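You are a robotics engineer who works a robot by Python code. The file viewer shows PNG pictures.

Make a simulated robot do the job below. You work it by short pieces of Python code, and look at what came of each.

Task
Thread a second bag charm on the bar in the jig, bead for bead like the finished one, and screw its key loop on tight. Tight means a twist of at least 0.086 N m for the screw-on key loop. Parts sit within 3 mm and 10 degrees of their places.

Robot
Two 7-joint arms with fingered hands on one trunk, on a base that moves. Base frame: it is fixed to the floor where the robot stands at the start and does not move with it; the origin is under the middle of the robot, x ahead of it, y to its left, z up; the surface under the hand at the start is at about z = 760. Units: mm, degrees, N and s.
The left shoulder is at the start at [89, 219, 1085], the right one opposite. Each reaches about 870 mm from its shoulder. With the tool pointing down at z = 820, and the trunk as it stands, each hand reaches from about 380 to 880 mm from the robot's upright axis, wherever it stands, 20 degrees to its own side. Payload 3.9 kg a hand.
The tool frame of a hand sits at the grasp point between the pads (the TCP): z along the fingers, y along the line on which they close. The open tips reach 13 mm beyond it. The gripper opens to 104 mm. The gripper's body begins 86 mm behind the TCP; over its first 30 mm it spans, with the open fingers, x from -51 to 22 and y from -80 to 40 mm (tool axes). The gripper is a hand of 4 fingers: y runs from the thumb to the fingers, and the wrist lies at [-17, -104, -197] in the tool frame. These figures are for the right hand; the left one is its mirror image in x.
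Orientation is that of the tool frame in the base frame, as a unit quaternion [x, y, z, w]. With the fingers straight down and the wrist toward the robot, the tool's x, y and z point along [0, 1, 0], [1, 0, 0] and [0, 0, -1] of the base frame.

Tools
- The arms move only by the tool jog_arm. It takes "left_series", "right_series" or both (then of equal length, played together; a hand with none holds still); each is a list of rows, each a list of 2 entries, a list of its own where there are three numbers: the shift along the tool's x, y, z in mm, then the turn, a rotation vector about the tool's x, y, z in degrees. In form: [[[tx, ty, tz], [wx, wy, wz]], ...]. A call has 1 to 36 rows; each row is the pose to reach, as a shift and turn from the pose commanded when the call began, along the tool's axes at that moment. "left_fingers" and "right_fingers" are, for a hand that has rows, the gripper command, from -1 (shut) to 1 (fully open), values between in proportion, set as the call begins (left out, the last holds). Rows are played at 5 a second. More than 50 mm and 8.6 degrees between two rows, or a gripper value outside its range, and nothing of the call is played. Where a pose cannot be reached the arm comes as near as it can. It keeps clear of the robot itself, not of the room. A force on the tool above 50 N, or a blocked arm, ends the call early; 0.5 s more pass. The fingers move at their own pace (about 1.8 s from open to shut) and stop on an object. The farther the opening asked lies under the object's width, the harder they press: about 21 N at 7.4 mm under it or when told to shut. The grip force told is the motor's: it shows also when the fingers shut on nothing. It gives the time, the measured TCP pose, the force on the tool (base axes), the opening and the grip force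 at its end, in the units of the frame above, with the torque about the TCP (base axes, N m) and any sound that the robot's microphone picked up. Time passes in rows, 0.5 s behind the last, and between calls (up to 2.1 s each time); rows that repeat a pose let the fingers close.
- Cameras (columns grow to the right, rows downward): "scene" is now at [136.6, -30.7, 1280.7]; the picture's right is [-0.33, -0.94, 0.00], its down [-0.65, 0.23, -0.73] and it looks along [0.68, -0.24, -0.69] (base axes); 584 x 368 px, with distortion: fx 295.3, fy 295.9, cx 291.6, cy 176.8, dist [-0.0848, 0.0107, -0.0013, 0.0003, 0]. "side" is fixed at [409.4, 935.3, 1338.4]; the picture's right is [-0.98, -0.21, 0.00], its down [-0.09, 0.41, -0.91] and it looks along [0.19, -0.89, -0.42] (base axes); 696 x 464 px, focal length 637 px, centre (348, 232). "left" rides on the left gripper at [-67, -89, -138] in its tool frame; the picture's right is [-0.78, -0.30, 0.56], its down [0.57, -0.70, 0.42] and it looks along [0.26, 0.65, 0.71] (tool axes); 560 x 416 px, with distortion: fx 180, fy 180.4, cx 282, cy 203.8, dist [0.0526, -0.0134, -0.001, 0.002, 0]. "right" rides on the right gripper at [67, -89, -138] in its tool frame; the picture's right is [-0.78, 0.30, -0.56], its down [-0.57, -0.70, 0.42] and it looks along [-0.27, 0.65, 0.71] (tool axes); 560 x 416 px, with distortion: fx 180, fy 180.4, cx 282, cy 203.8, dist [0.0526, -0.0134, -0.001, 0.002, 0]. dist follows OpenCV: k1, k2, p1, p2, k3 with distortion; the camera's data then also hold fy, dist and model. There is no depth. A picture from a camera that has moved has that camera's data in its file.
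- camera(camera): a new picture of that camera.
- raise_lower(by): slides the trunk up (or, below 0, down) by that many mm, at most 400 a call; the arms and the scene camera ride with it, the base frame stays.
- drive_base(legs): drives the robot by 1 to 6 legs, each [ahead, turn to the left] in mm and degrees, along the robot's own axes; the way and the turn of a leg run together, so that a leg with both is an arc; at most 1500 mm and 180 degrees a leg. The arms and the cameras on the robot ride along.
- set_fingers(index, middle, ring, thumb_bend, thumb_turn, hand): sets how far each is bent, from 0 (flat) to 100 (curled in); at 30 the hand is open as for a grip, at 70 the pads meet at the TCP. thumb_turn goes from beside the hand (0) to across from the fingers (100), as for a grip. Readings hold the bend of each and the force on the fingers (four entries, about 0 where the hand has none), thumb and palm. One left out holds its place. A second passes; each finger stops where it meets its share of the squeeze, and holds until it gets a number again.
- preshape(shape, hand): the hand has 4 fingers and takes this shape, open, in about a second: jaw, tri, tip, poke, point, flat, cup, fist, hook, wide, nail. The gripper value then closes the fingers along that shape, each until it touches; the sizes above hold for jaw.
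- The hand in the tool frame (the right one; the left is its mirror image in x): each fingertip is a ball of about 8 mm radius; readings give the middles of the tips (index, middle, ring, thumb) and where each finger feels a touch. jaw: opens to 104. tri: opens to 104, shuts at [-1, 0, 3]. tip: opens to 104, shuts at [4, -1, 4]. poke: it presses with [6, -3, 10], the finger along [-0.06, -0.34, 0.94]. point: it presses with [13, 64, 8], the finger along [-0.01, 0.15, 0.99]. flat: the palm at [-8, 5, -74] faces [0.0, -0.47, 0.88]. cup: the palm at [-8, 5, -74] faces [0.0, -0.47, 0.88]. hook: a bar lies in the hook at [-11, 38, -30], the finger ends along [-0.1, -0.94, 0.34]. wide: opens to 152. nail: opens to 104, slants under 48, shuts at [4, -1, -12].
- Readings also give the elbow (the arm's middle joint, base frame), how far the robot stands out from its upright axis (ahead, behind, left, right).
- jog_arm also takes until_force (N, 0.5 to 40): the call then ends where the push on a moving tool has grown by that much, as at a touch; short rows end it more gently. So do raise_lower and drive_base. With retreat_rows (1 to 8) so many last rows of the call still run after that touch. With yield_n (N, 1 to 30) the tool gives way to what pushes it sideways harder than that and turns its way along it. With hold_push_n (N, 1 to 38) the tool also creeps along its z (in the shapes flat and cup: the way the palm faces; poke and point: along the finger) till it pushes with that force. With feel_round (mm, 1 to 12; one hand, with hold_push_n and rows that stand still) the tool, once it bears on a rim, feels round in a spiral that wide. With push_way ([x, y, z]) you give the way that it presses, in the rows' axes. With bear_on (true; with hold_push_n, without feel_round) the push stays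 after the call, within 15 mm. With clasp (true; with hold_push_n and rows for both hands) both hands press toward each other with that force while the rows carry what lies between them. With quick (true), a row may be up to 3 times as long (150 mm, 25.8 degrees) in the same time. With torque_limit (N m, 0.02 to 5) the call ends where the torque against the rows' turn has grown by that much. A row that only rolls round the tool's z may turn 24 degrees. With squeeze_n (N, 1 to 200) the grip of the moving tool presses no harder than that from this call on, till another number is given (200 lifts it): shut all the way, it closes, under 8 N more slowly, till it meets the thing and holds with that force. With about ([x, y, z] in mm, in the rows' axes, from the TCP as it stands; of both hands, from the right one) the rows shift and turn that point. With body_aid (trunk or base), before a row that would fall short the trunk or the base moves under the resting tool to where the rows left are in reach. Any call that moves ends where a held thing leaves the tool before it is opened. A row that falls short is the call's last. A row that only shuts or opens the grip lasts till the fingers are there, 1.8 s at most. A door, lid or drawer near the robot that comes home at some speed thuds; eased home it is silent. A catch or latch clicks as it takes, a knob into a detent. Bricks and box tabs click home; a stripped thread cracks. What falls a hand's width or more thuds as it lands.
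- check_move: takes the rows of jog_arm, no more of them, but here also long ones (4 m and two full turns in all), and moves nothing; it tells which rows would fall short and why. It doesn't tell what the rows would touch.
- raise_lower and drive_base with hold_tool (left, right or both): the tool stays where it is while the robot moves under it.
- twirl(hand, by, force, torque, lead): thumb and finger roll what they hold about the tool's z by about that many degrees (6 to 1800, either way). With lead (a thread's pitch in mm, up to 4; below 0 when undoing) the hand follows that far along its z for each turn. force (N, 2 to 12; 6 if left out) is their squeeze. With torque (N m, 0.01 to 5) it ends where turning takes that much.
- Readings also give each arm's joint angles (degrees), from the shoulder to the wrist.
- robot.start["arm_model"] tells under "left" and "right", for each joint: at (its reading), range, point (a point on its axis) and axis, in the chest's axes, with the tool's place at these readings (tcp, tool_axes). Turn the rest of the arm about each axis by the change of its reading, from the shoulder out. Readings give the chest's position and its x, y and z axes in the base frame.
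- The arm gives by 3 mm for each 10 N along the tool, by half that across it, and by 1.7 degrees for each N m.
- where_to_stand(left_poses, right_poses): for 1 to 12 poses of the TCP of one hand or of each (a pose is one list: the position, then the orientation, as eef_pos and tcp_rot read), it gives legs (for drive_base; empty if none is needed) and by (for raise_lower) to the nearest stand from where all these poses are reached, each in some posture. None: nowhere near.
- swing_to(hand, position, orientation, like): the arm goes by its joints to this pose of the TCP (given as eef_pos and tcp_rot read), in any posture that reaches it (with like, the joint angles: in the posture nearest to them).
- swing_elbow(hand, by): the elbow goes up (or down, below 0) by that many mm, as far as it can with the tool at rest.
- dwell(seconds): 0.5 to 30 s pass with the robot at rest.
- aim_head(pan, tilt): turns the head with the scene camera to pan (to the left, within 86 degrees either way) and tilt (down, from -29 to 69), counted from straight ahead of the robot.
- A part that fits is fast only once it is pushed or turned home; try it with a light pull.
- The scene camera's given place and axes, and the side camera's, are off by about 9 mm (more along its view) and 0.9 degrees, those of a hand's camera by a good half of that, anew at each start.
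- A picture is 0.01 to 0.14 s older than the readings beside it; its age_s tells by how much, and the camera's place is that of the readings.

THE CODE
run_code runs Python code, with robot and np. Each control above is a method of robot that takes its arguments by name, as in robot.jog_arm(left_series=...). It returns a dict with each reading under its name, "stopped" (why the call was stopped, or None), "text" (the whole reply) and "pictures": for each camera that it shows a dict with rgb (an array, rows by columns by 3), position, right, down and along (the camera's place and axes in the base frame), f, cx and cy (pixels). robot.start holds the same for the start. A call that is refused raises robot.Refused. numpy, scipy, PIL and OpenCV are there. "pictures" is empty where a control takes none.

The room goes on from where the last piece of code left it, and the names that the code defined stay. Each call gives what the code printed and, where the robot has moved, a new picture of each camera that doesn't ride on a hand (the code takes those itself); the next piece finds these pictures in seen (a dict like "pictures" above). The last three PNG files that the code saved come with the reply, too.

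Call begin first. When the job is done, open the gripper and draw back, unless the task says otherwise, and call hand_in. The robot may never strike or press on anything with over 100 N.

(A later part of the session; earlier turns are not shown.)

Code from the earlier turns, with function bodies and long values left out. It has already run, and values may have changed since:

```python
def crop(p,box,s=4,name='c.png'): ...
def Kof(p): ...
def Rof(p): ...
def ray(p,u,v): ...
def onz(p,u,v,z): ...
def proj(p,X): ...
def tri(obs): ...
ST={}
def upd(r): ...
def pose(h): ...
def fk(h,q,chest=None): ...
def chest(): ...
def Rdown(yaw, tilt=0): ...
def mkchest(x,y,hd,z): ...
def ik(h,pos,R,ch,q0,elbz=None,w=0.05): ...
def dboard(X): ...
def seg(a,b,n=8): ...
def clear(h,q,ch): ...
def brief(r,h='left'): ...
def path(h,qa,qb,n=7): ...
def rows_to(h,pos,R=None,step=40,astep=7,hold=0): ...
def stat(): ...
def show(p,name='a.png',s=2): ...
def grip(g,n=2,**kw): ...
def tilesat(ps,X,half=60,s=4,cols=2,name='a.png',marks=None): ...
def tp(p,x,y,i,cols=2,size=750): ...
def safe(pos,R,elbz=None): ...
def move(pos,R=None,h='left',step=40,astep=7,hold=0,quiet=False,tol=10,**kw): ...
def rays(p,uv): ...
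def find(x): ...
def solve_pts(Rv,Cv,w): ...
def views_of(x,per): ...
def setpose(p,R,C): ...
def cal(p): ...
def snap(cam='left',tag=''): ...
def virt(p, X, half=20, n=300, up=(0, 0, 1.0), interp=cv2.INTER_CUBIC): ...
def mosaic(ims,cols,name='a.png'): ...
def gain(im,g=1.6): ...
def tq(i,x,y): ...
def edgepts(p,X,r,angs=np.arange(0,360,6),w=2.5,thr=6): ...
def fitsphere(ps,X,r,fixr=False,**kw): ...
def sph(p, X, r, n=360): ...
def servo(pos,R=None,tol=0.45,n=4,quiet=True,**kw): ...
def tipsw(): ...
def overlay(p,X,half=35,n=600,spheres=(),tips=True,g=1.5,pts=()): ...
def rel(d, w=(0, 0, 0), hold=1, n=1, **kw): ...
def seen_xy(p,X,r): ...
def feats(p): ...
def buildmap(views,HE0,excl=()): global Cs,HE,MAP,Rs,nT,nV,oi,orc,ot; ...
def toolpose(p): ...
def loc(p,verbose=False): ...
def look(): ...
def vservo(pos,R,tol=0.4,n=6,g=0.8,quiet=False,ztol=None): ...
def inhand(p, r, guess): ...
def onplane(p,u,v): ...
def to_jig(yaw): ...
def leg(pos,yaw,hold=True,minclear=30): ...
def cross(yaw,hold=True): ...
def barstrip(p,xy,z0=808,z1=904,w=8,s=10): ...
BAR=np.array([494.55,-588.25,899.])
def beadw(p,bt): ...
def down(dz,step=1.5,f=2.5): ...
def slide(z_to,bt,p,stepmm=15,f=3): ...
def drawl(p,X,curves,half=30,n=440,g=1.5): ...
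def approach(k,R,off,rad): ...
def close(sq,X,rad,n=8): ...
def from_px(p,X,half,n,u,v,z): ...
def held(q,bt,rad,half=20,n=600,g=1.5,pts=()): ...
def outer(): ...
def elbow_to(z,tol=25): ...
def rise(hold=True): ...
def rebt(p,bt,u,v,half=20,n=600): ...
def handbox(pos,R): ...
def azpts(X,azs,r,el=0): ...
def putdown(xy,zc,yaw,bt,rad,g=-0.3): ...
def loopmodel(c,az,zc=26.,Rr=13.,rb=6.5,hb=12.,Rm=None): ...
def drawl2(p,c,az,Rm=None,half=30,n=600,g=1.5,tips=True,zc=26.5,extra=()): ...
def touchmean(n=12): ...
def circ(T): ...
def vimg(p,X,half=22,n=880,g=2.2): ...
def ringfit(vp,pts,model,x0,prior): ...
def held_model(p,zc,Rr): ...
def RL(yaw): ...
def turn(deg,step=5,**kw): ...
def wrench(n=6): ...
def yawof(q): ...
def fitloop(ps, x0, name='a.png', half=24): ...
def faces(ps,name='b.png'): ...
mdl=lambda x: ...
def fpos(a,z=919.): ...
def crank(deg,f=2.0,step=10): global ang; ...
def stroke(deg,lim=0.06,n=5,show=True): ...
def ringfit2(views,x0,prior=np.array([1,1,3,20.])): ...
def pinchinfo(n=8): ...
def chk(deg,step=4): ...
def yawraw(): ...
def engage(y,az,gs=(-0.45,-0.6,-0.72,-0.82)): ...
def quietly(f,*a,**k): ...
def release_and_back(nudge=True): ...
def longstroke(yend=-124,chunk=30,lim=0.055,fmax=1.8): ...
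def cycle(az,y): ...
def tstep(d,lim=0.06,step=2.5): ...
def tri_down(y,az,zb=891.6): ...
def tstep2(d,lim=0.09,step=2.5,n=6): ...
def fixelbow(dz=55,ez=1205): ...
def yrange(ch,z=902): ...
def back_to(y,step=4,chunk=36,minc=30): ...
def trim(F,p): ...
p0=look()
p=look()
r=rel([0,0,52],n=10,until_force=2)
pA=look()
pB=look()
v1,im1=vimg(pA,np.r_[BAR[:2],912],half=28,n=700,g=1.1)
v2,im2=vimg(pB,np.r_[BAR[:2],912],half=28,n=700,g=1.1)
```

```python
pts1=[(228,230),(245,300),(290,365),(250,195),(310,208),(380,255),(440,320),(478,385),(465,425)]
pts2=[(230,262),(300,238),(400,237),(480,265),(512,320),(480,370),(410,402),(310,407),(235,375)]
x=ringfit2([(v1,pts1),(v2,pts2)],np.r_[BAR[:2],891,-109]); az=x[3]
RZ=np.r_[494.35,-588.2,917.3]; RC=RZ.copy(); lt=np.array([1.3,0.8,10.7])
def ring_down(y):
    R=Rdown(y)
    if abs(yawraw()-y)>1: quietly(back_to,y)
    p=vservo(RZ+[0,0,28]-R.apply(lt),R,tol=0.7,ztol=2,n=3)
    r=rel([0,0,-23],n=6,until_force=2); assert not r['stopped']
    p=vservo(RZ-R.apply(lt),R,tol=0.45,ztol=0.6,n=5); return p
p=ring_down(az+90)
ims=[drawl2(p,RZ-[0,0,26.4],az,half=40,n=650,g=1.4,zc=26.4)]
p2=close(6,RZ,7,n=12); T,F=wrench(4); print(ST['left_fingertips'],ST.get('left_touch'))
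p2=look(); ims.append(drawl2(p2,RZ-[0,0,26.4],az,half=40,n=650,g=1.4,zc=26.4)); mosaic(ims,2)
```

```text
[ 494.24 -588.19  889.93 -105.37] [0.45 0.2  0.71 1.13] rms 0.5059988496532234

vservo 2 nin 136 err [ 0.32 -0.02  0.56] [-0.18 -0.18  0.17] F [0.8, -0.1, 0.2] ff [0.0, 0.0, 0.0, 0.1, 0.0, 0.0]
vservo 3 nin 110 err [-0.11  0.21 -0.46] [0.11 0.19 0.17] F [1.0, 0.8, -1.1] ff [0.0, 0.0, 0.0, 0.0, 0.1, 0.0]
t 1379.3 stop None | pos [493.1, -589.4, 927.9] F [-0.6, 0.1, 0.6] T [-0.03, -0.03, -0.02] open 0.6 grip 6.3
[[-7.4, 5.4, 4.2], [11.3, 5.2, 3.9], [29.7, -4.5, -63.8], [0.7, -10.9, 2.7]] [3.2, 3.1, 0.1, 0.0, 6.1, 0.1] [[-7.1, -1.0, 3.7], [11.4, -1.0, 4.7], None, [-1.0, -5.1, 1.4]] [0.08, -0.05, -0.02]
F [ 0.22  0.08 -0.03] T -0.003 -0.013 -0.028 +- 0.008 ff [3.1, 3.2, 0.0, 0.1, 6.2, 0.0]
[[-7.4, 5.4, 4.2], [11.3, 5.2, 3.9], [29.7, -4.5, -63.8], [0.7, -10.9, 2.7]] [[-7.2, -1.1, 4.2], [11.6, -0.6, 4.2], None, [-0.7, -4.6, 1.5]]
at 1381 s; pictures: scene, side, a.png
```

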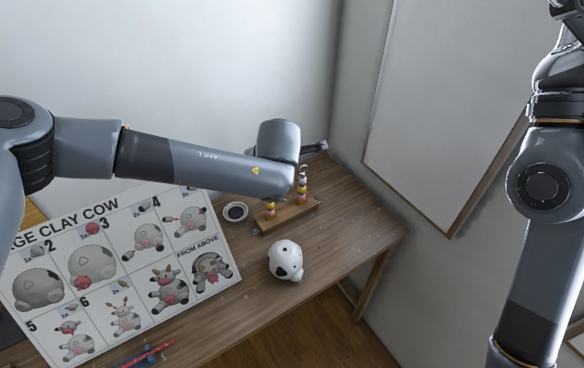

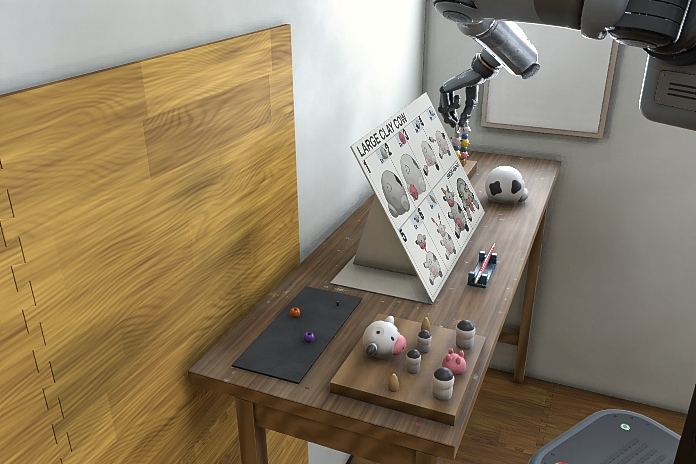

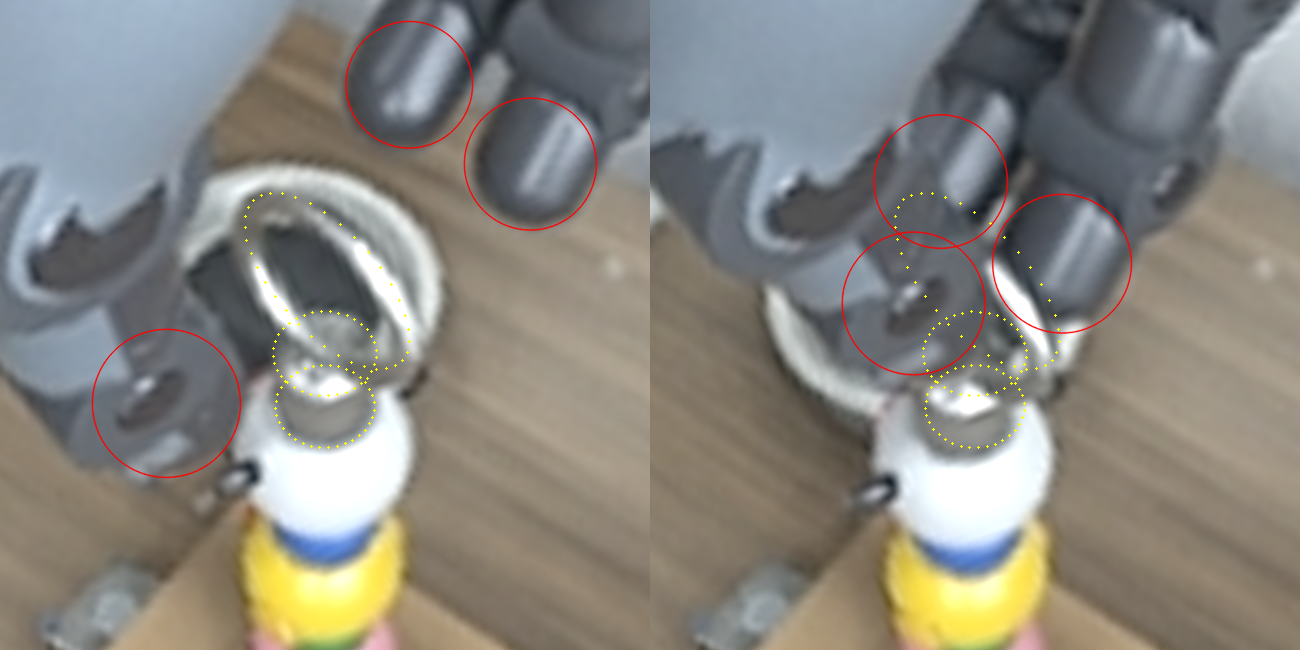

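```python
lt=np.array([1.6,-2.7,10.7]); p=look(); e=(RZ-beadw(p,lt))*[1,1,0]; rel(e,n=2)
r=grip(-1,6,squeeze_n=16); print(r['left_fingertips'],r['left_finger forces'],r.get('left_touch'),r['left_gripper_force'],r['left_mean force'])
T0,F=wrench(6); p=look(); print(beadw(p,lt)-RZ)
ims=[drawl2(p,RZ-[0,0,26.4],yawof(p)-90,half=40,n=450,g=1.4,zc=26.4,tips=False)]; log=[]
for k in range(3):
    r,p,T,F=tstep2(-8,lim=0.15,step=2); log.append((yawof(p),T)); print('    ',ST['left_fingertips'],ST['left_touch']); ims.append(drawl2(p,RZ-[0,0,26.4],yawof(p)-90,half=40,n=450,g=1.4,zc=26.4,tips=False))
    if r['stopped'] or T>0.115 or np.linalg.norm(F)>3: break
    trim(F,p)
mosaic(ims,2)
```

```text
[[-7.4, 5.4, 4.2], [11.1, 4.1, 2.3], [29.3, -3.9, -65.2], [0.7, -10.9, 2.7]] [5.7, 5.3, 0.1, 0.0, 10.8, 0.0] [[-6.9, -1.4, 2.3], [11.0, -1.4, 2.7], None, [-1.1, -5.3, 0.6]] 11.3 [0.15, -0.17, 0.04]
F [ 0.28 -0.17 -0.01] T -0.018 -0.037 -0.017 +- 0.003 ff [5.8, 5.4, 0.1, 0.0, 10.8, 0.0]
[-0.03  0.51  0.75]
y -23.1 Tz 0.027 [0.02, 0.0, 0.05, 0.01, 0.03, 0.02, 0.06] F [ 0.38 -0.03 -0.23] ff [10.7, 5.1, 0.0, 0.0, 15.3, 0.0] err [-1.   1.2  1.1] 97 []
     [[-7.0, 5.1, 3.9], [11.1, 3.1, 3.5], [29.3, -3.9, -65.2], [0.6, -10.2, 3.4]] [[-8.2, -0.6, 3.8], [10.9, -2.1, 2.5], None, [-0.3, -5.1, 0.6]]
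y -31.1 Tz 0.114 [0.11, 0.09, 0.11, 0.12, 0.11, 0.1, 0.16] F [ 0.46 -0.55 -0.09] ff [13.7, 2.7, 0.1, 0.0, 15.9, 0.1] err [-0.5 -0.4  0.2] 97 []
     [[-6.8, 5.6, 4.3], [11.1, 3.1, 3.5], [29.3, -3.9, -65.2], [0.1, -10.0, 2.7]] [[-7.9, 1.5, 4.1], [9.9, -3.5, 2.6], None, [0.8, -5.4, -0.2]]
y -39.0 Tz 0.163 [0.17, 0.15, 0.14, 0.15, 0.16, 0.18, 0.19] F [ 0.74 -0.61 -0.06] ff [13.9, 0.8, 0.1, 0.1, 14.6, 0.0] err [-0.   0.5  0.8] 90 []
     [[-7.2, 6.7, 3.5], [11.1, 3.1, 3.5], [29.3, -3.9, -65.2], [-0.3, -9.9, 2.6]] [[-6.5, 2.3, 5.6], [9.3, -3.7, 1.6], None, [2.7, -5.4, 0.5]]
at 1400 s; pictures: scene, side, a.png
```

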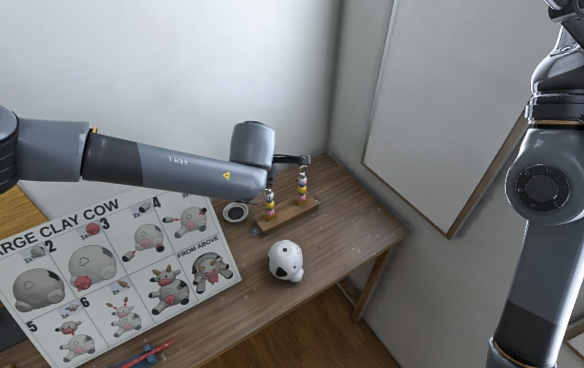

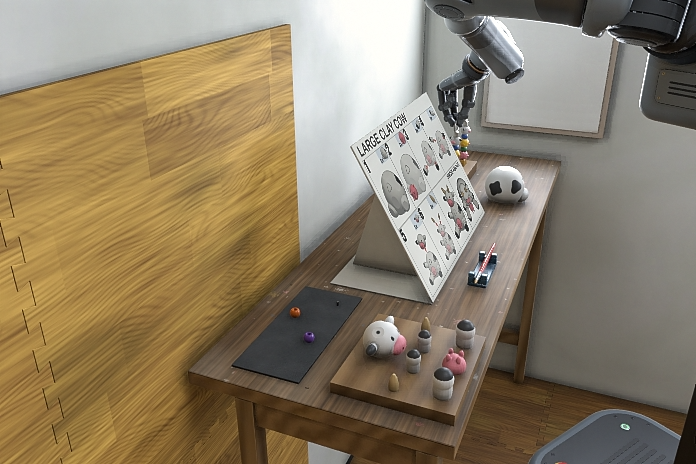

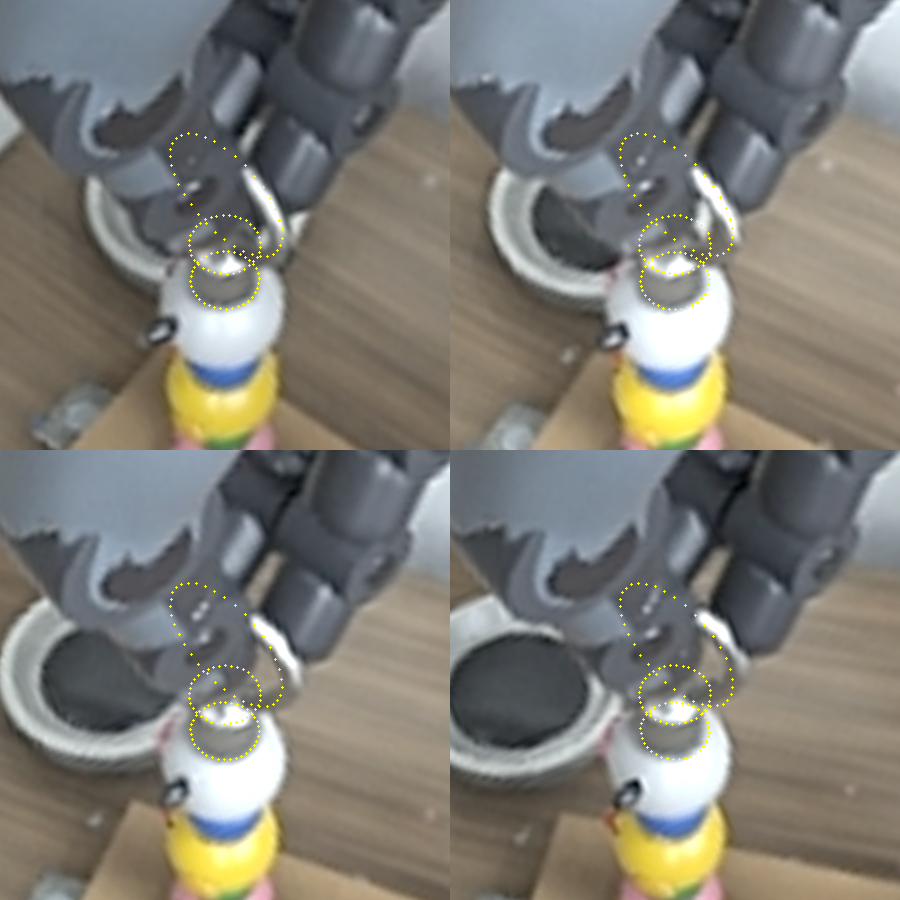

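```python
r,p,T,F=tstep2(9,lim=None,step=2,n=5)
r,p,T,F=tstep2(4,lim=None,step=2,n=5)
for g in (-0.7,-0.3):
    for i in range(2):
        r=grip(g,4)
        if not r['stopped']: break
print(r['left_opening'],r['left_finger forces'],r['left_mean force'])
r=rel([0,0,28],n=6,until_force=2); assert not r['stopped']
pA=look(); quietly(back_to,-60); pB=look(); stat()
print([k for k in ST if not k.startswith(('left_','right_','stopped in'))])
v1,im1=vimg(pA,np.r_[BAR[:2],912],half=28,n=700,g=1.1)
v2,im2=vimg(pB,np.r_[BAR[:2],912],half=28,n=700,g=1.1)
mosaic([im1,im2],2)
mosaic([gain(sph(q,np.r_[BAR[:2],z],12.1,720),1.2) for z in (881,848.8,816.2) for q in (pA,pB)],2,'c.png')
```

```text
y -30.3 Tz 0.078 [0.08, 0.09, 0.07, 0.07, 0.09, 0.07] F [ 0.49 -0.25  0.07] ff [12.7, 1.7, 0.0, 0.0, 13.7, 0.0] err [-0.3 -0.7  0.1] 107 []
y -26.2 Tz 0.062 [0.04, 0.08, 0.06, 0.05, 0.08, 0.06] F [ 0.74 -0.24 -0.81] ff [11.5, 2.0, 0.0, 0.1, 13.1, 0.0] err [-0.5 -0.6  0.9] 98 []
35.0 [0.0, 0.1, 0.1, 0.1, 0.0, 0.0] [-0.04, 0.14, -0.13]

q [90.8, 52.5, -103.4, 105.7, 51.3, -43.4, 76.4] elb [492.0, -166.1, 1281.2] chest z 1220.2 {'upper': 212, 'fore': 111, 'wrist': 94, 'cam': 170, 'hand': 61}
['stopped', 'clock', 'trunk travel left (down, up)', 'robot x, y, heading', 'stands out', 'chest position', 'chest axes', 'head pan, tilt', 'arm_model', "right joints allow a turn about the tool's z of", "left joints allow a turn about the tool's z of", 'right hand out of reach, approached as far as the arm can', 'left hand out of reach, approached as far as the arm can']
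at 1415 s; pictures: scene, side, a.png, c.png
```

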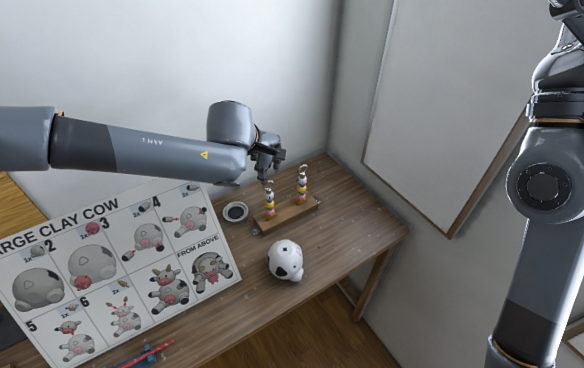

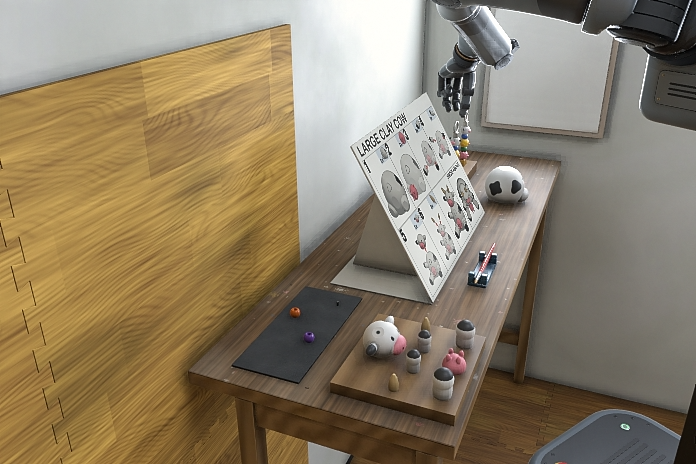

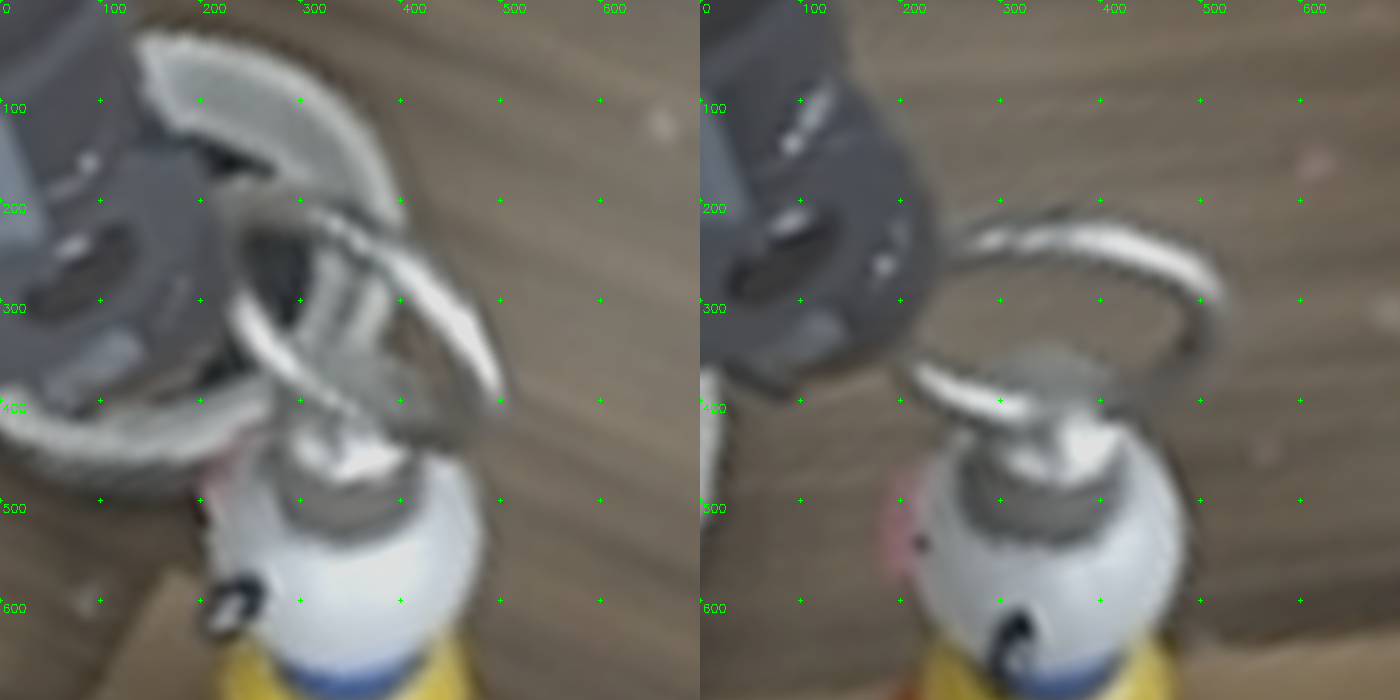

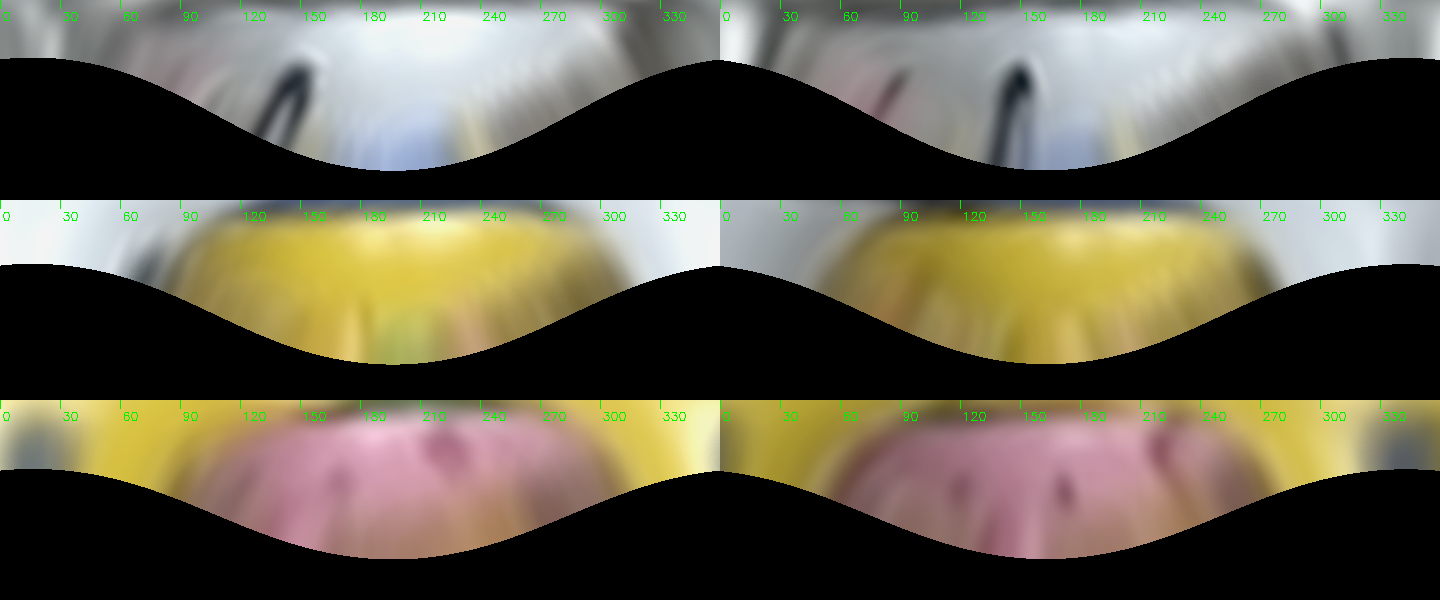

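```python
pts1=[(232,235),(243,305),(290,370),(255,197),(320,213),(385,260),(445,320),(488,380),(470,425)]
pts2=[(260,247),(320,237),(400,237),(480,262),(512,315),(480,368),(410,400),(305,405),(230,375)]
x=ringfit2([(v1,pts1),(v2,pts2)],np.r_[BAR[:2],891,-107])
lt=np.array([2.2,1.3,3.7]); COW=np.r_[494.35,-588.2,880.7]; RC=COW.copy()
for y in (-90,-85,-80,-70):
  for ez in (1180,1230):
    R_=Rdown(y); e,mc,c,q=safe(COW-R_.apply(lt),R_,elbz=ez); print(y,ez,np.round(e,2),{k:int(v) for k,v in c.items()},np.round(q))
```

```text
[ 494.58 -588.36  889.43 -108.43] [0.49 0.2  0.77 1.15] rms 0.7288719924744658
-90 1180 0.0 {'upper': 126, 'fore': 23, 'wrist': 32, 'cam': 93, 'hand': 67} [ 68.  49. -83.  96.  66. -36.  21.]
-90 1230 0.0 {'upper': 166, 'fore': 23, 'wrist': 32, 'cam': 93, 'hand': 67} [  81.   50. -100.   96.   69.  -26.   28.]
-85 1180 0.0 {'upper': 126, 'fore': 29, 'wrist': 37, 'cam': 102, 'hand': 64} [ 68.  50. -84.  97.  59. -37.  31.]
-85 1230 0.0 {'upper': 166, 'fore': 29, 'wrist': 37, 'cam': 102, 'hand': 64} [  81.   50. -101.   97.   61.  -27.   40.]
-80 1180 0.0 {'upper': 126, 'fore': 35, 'wrist': 43, 'cam': 111, 'hand': 62} [ 68.  49. -85.  98.  54. -38.  41.]
-80 1230 0.0 {'upper': 166, 'fore': 35, 'wrist': 43, 'cam': 111, 'hand': 62} [  81.   50. -102.   98.   54.  -29.   51.]
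-70 1180 0.0 {'upper': 126, 'fore': 47, 'wrist': 56, 'cam': 128, 'hand': 61} [ 69.  49. -87.  99.  45. -43.  57.]
-70 1230 0.0 {'upper': 166, 'fore': 50, 'wrist': 56, 'cam': 128, 'hand': 61} [  81.   49. -103.   99.   45.  -34.   68.]
at 1415 s; pictures: none, as the robot has not moved
```

```python
r=grip(-0.05,3,squeeze_n=3)
quietly(back_to,-80)
R=Rdown(-80)
p=vservo(COW+[0,0,70]-R.apply(lt),R,tol=0.6,ztol=3,n=3)
r=rel([0,0,-35],n=8,until_force=1.5); assert not r['stopped']; stat()
r=rel([0,0,-30],n=10,until_force=1.5); assert not r['stopped']; stat()
p=vservo(COW-R.apply(lt),R,tol=0.5,ztol=0.6,n=5); stat()
ims=[overlay(p,np.r_[BAR[:2],880],50,450,g=1.5,tips=False)]
for g in (-0.45,-0.58,-0.7):
    r=grip(g,6,squeeze_n=3); print(g,r['left_opening'],r['left_fingertips'],r['left_finger forces'],r.get('left_touch'),r['left_mean force'],r['stopped'])
    p=look(); ims.append(overlay(p,np.r_[BAR[:2],880],50,450,g=1.5,tips=False))
mosaic(ims,2)
```

```text
vservo 2 nin 39 err [0.55 0.08 1.23] [-0.08 -0.11  0.01] F [-0.1, -0.1, 0.6] ff [0.0, 0.1, 0.0, 0.1, 0.0, 0.0]
q [88.7, 51.8, -107.0, 101.2, 58.8, -27.1, 52.3] elb [495.3, -165.2, 1271.0] chest z 1223.3 {'upper': 203, 'fore': 59, 'wrist': 60, 'cam': 125, 'hand': 63}
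q [84.4, 49.5, -106.4, 98.0, 54.3, -26.1, 53.9] elb [494.5, -169.6, 1247.7] chest z 1223.3 {'upper': 181, 'fore': 38, 'wrist': 46, 'cam': 113, 'hand': 64}
vservo 3 nin 36 err [ 0.01 -0.11 -0.35] [-0.08 -0.25 -0.04] F [-1.0, 1.0, -0.2] ff [0.1, 0.0, 0.0, 0.1, 0.0, 0.0]
q [83.6, 49.5, -106.2, 97.9, 53.3, -26.0, 54.3] elb [498.1, -167.9, 1244.4] chest z 1223.3 {'upper': 178, 'fore': 35, 'wrist': 43, 'cam': 111, 'hand': 62}
-0.45 28.0 [[-9.9, 22.2, 4.6], [10.8, 21.8, 3.2], [29.9, -7.2, -53.9], [-0.7, -22.5, 3.7]] [0.0, 0.0, 0.0, 0.0, 0.0, 0.0] None [-0.11, 0.16, -0.02] None
-0.58 24.2 [[-7.8, 19.0, 3.8], [11.5, 18.9, 4.5], [29.9, -7.2, -53.9], [0.3, -19.4, 2.3]] [0.0, 0.0, 0.1, 0.0, 0.0, 0.0] None [0.1, -0.04, 0.02] None
-0.7 17.9 [[-8.1, 16.3, 4.5], [11.6, 16.4, 4.4], [30.4, -6.0, -59.1], [0.0, -16.6, 3.2]] [0.9, 1.6, 0.0, 0.0, 2.5, 0.1] [[-4.0, 10.7, 4.8], [10.5, 12.1, 2.6], None, [1.9, -10.0, 4.3]] [-0.08, 0.08, 0.08] None
at 1431 s; pictures: scene, side, a.png
```

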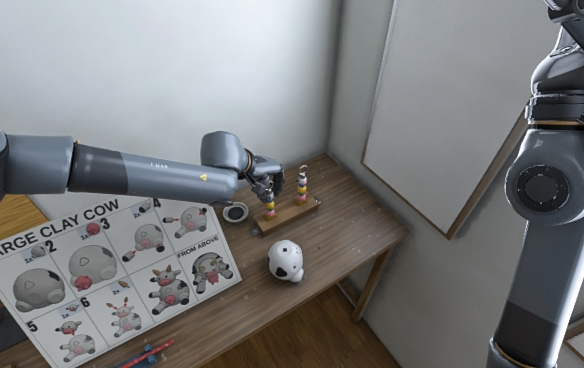

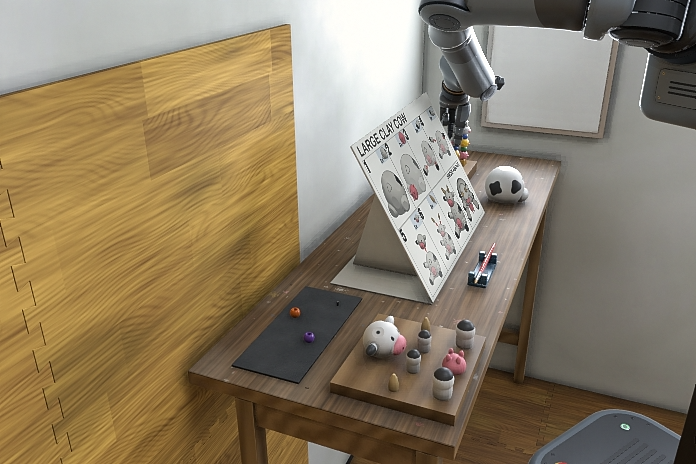

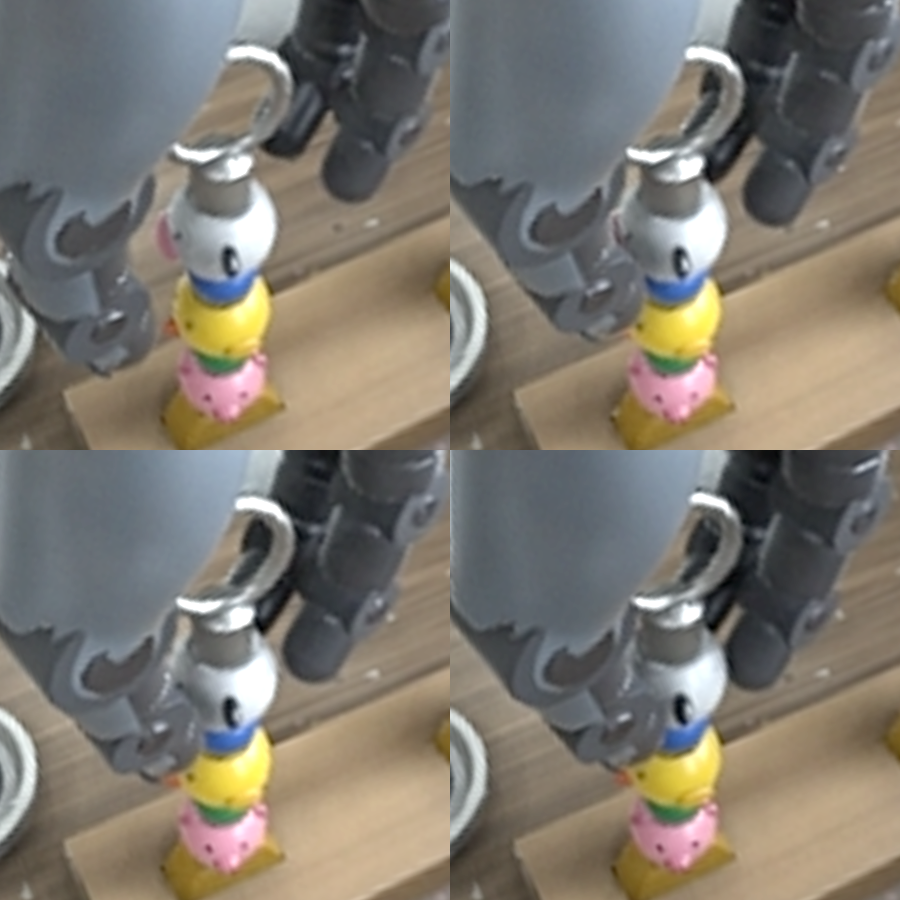

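```python
r=grip(-0.7,6,squeeze_n=5.5); print(r['left_opening'],r['left_fingertips'],r['left_finger forces'],r.get('left_touch'),r['left_mean force'])
p=look(); pp=[p]; ims=[overlay(p,np.r_[BAR[:2],875],55,450,g=1.5,tips=False)]
for k in range(3):
    r,p,T,F=tstep2(7,lim=0.16,step=1.75,n=5); pp.append(p); ims.append(overlay(p,np.r_[BAR[:2],875],55,450,g=1.5,tips=False))
    print('    ',ST['left_fingertips'],ST.get('left_touch'))
    if r['stopped'] or np.linalg.norm(F)>2.5 or abs(T)>0.15: break
mosaic(ims,2)
mosaic([gain(sph(q,np.r_[BAR[:2],z],12.1,480),1.2) for q in pp for z in (881,848.8,816.2)],3,'c.png')
```

```text
17.0 [[-8.1, 16.3, 4.5], [11.6, 16.4, 4.4], [29.8, -4.7, -61.7], [0.0, -16.6, 3.2]] [1.1, 2.5, 0.1, 0.0, 3.8, 0.0] [[-4.1, 11.0, 5.0], [10.1, 11.6, 4.0], None, [2.2, -10.6, 4.8]] [-0.32, 0.15, 0.41]
y -73.3 Tz -0.022 [-0.02, 0.01, -0.05, -0.01, -0.03, -0.03] F [-0.25 -0.14  0.07] ff [0.6, 2.3, 0.0, 0.0, 2.3, 0.1] err [-0.4 -0.3  0.8] 41 []
     [[-7.7, 15.3, 3.4], [11.6, 16.4, 4.4], [29.5, -5.7, -58.8], [0.0, -16.6, 3.2]] [[-4.1, 8.3, 4.8], [13.6, 11.8, 3.4], None, [2.3, -11.2, 4.0]]
y -66.2 Tz -0.085 [-0.1, -0.09, -0.08, -0.11, -0.07, -0.06] F [0.16 0.05 0.15] ff [0.4, 3.0, 0.1, 0.0, 3.6, 0.1] err [-1.7  0.4  0.6] 46 []
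     [[-7.4, 13.5, 4.1], [11.6, 16.4, 4.4], [30.0, -5.8, -60.2], [-0.2, -16.5, 3.6]] [[-3.0, 8.2, 4.6], [12.7, 12.1, 2.3], None, [-1.7, -10.9, 2.3]]
y -59.4 Tz -0.080 [-0.1, -0.07, -0.05, -0.08, -0.07, -0.11] F [ 0.35 -0.28 -0.07] ff [0.3, 2.8, 0.0, 0.0, 3.0, 0.0] err [-1.6  0.8  0.2] 44 []
     [[-8.0, 15.1, 3.4], [11.1, 16.6, 4.2], [30.1, -7.2, -57.1], [0.8, -16.9, 3.2]] [None, [13.2, 13.4, 2.7], None, [-1.8, -11.3, 0.9]]
at 1444 s; pictures: scene, side, a.png, c.png
```

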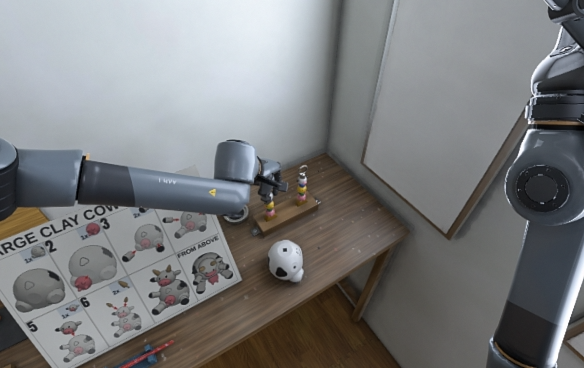

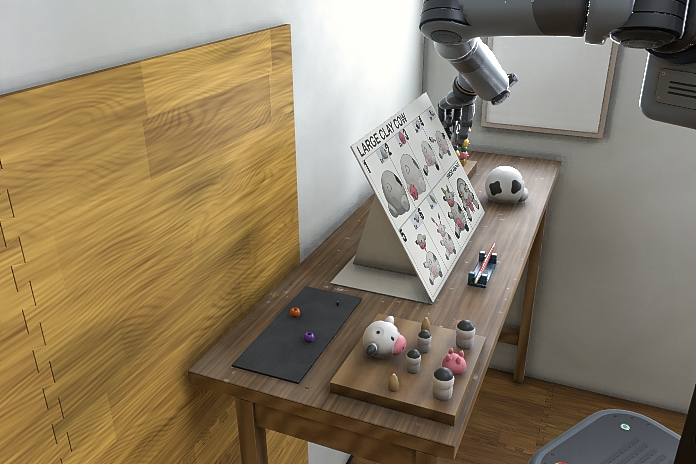

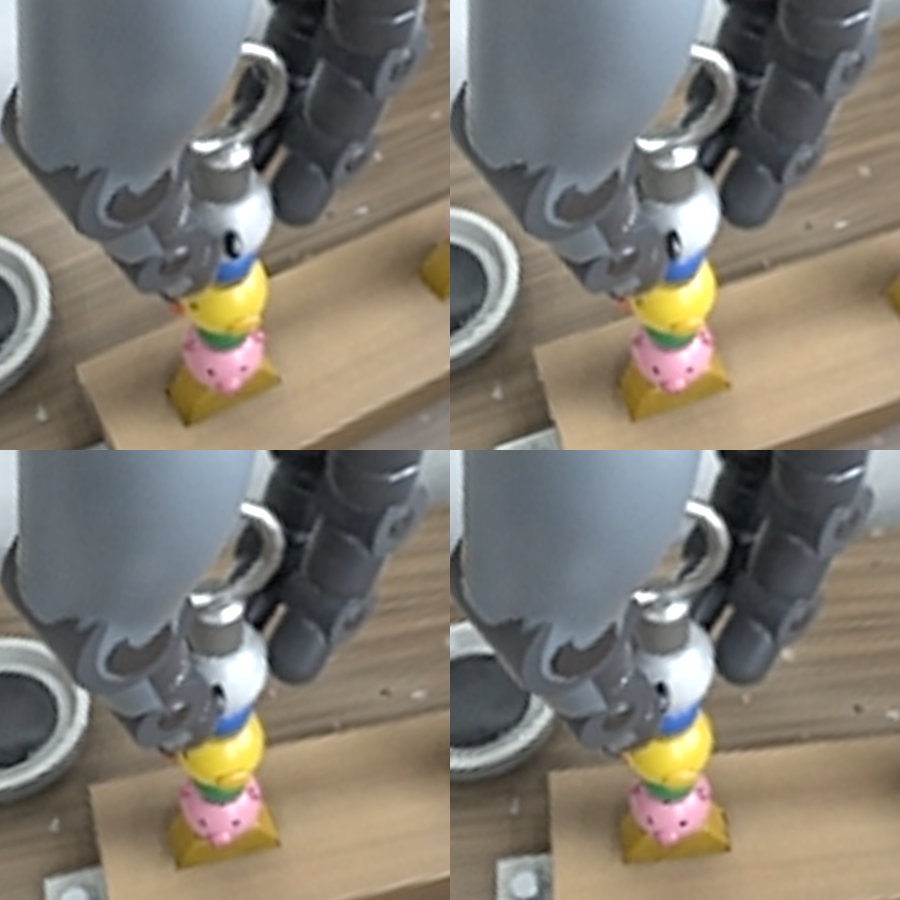

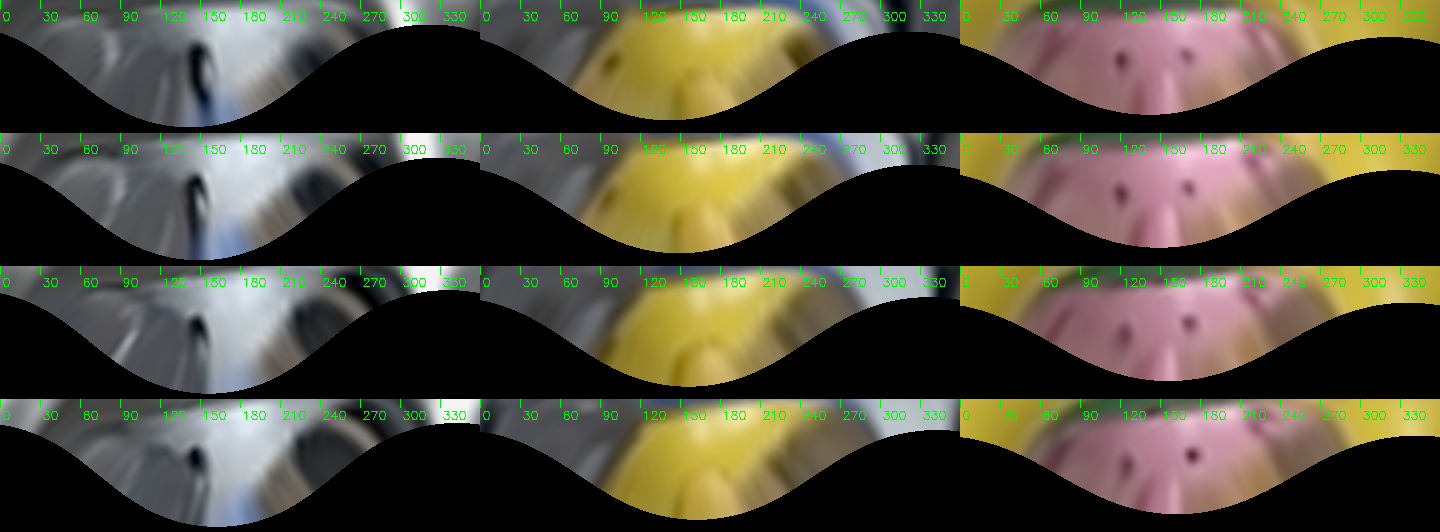

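```python
r=grip(-0.7,5,squeeze_n=8); print(r['left_opening'],r['left_fingertips'],r['left_finger forces'],r.get('left_touch'),r['left_mean force'])
p=look(); pp=[p]; ims=[overlay(p,np.r_[BAR[:2],875],55,450,g=1.5,tips=False)]
for k in range(3):
    r,p,T,F=tstep2(6,lim=0.08,step=1.5,n=6); pp.append(p); ims.append(overlay(p,np.r_[BAR[:2],875],55,450,g=1.5,tips=False))
    print('    ',ST['left_fingertips'],ST.get('left_touch'))
    if r['stopped'] or np.linalg.norm(F)>2.5 or abs(T)>0.14: break
mosaic(ims,2)
mosaic([gain(sph(q,np.r_[BAR[:2],z],12.1,480),1.2) for q in pp for z in (881,848.8,816.2)],3,'c.png')
```

```text
15.7 [[-7.5, 14.0, 2.7], [11.5, 16.4, 5.4], [29.5, -6.8, -60.1], [0.3, -14.9, 3.5]] [0.7, 3.4, 0.0, 0.1, 4.0, 0.1] [[-4.1, 9.4, 4.3], [12.6, 11.7, 2.9], None, [-3.2, -11.5, 1.1]] [0.48, -0.21, 0.17]
y -53.4 Tz -0.083 [-0.1, -0.08, -0.09, -0.09, -0.07, -0.11, -0.04] F [ 0.17 -0.12 -0.42] ff [0.4, 2.4, 0.0, 0.0, 2.5, 0.0] err [-1.6  0.4  0.9] 53 []
     [[-7.7, 13.2, 4.2], [11.3, 17.6, 4.7], [29.8, -5.4, -58.1], [-0.4, -16.8, 3.0]] [[-4.3, 8.6, 3.2], [14.0, 12.1, 2.2], None, [-3.7, -11.1, 1.1]]
y -47.1 Tz -0.087 [-0.1, -0.09, -0.08, -0.1, -0.08, -0.1, -0.06] F [ 0.04  0.02 -0.07] ff [0.1, 2.4, 0.0, 0.0, 1.8, 0.0] err [-1.1 -0.1  1.1] 66 []
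     [[-8.0, 15.5, 3.5], [11.1, 17.6, 3.9], [29.6, -7.2, -58.5], [-0.1, -17.9, 3.1]] [None, [14.1, 13.1, 1.3], None, [-3.1, -11.7, 1.3]]
y -41.1 Tz -0.083 [-0.12, -0.11, -0.07, -0.08, -0.07, -0.07, -0.06] F [0.16 0.05 0.04] ff [0.4, 2.5, 0.1, 0.0, 2.3, 0.0] err [-1.1 -0.3 -0.1] 59 []
     [[-7.6, 14.0, 3.4], [11.1, 17.6, 3.9], [29.1, -6.6, -58.7], [0.2, -17.5, 2.5]] [None, [12.1, 12.1, 2.7], None, [-2.8, -11.9, 0.1]]
at 1459 s; pictures: scene, side, a.png, c.png
```

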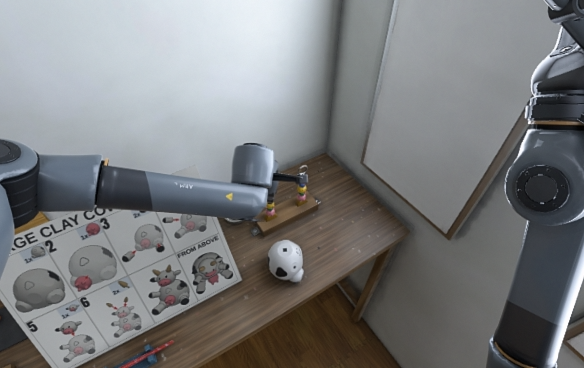

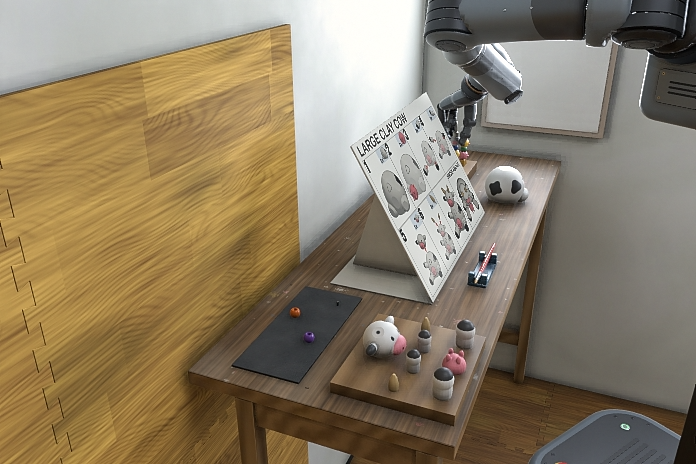

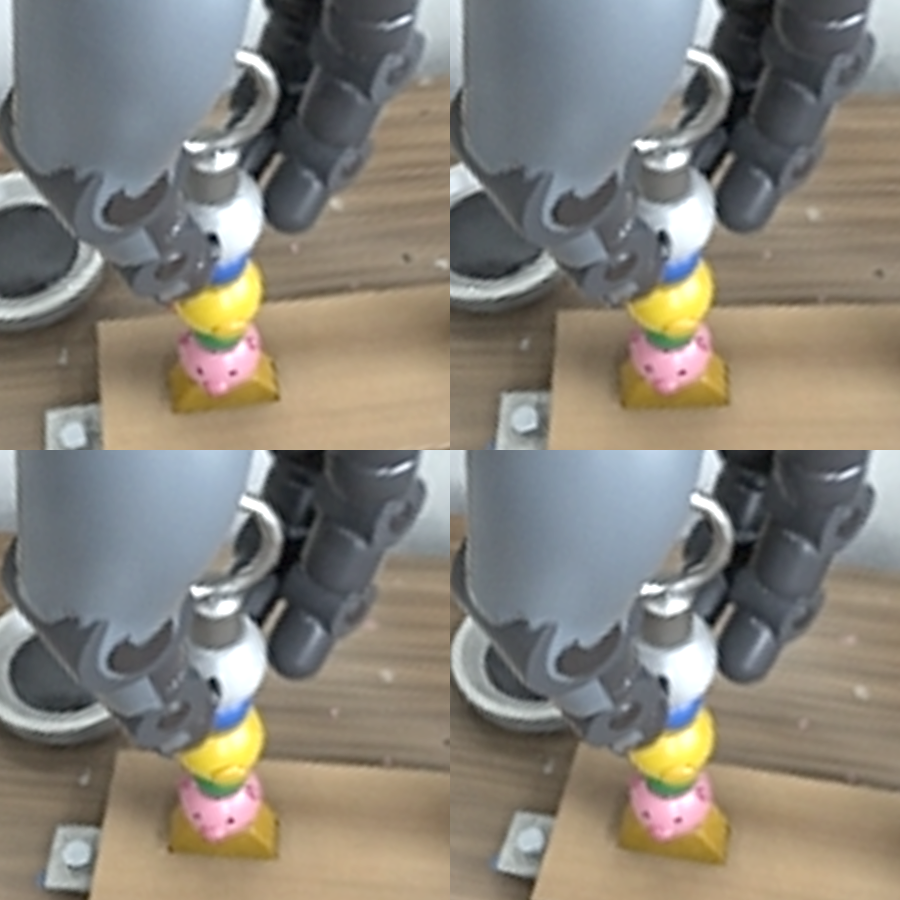

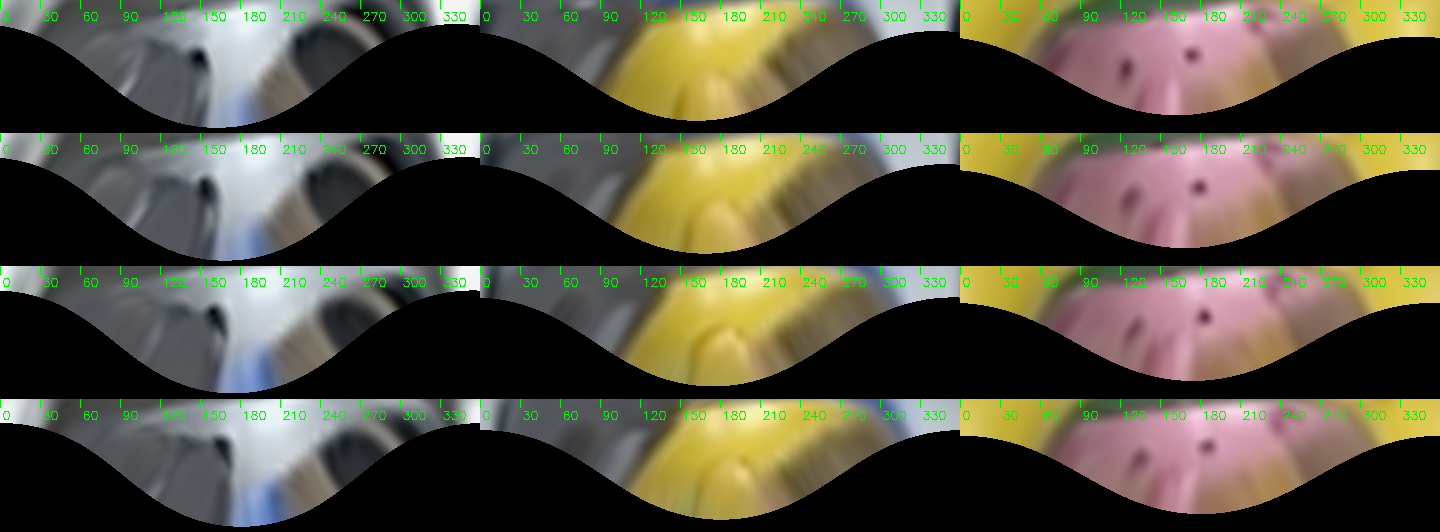

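```python
ims=[]
for q in (pp[0],pp[-1]):
    for a in (-107,-107+18):
        ims.append(drawl2(q,np.r_[BAR[:2],890.5],a,half=28,n=450,g=1.3,zc=26.4,tips=False))
mosaic(ims,2)
```

```text
at 1459 s; pictures: a.png
```

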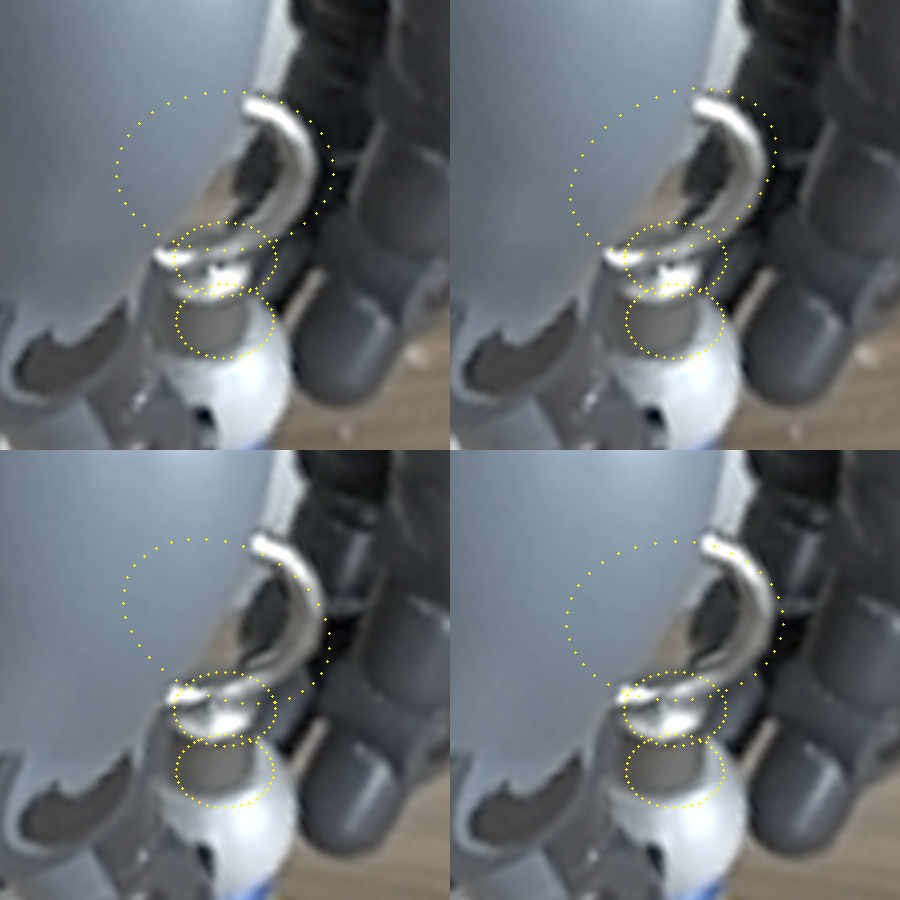

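```python
pp=[]
for k in range(3):
    r,p,T,F=tstep2(8,lim=0.08,step=2,n=3); pp.append(p)
    if r['stopped'] or np.linalg.norm(F)>2.5 or abs(T)>0.14: break
    trim(F,p)
def cow_release(dz=70):
    r=turn(-4,step=2)
    for g in (-0.45,-0.05):
        for i in range(2):
            r=grip(g,4,squeeze_n=3)
            if not r['stopped']: break
    assert r['left_opening']>40 and max(r['left_finger forces'])<0.3
    r=rel([0,0,dz],n=14,until_force=2); assert not r['stopped']
cow_release()
pA=look(); quietly(back_to,-60); pB=look(); stat()
v1,im1=vimg(pA,np.r_[BAR[:2],912],half=28,n=700,g=1.1)
v2,im2=vimg(pB,np.r_[BAR[:2],912],half=28,n=700,g=1.1)
mosaic([im1,im2],2)
mosaic([gain(sph(q,np.r_[BAR[:2],z],12.1,480),1.2) for q in pp+[pA,pB] for z in (881,848.8,816.2)],3,'c.png')
```

```text
y -33.2 Tz -0.067 [-0.08, -0.09, -0.06, -0.04] F [ 0.1  -0.19  0.15] ff [0.4, 3.5, 0.1, 0.0, 3.2, 0.1] err [-0.9  0.6 -0.2] 89 []
y -25.5 Tz -0.068 [-0.06, -0.08, -0.07, -0.06] F [-0.05 -0.05  0.04] ff [0.0, 2.6, 0.1, 0.0, 2.0, 0.0] err [-0.3  0.   0.2] 85 []
y -17.0 Tz -0.005 [-0.02, 0.0, 0.0, 0.0] F [-0.01 -0.14  0.16] ff [1.4, 1.2, 0.0, 0.1, 1.8, 0.0] err [-0.4  1.1 -0.1] 68 []
yaw -21.0 t 1470.8 stop None | pos [492.9, -589.9, 883.6] F [-0.4, 0.9, 0.5] T [0.01, 0.02, 0.02] open 14.6 grip 0.5
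["left joints allow a turn about the tool's z of: [70.0, -90.0]"]

q [81.2, 53.2, -92.9, 106.5, 48.4, -49.5, 72.1] elb [497.8, -150.0, 1242.8] chest z 1223.1 {'upper': 179, 'fore': 109, 'wrist': 92, 'cam': 170, 'hand': 58}
at 1480 s; pictures: scene, side, a.png, c.png
```

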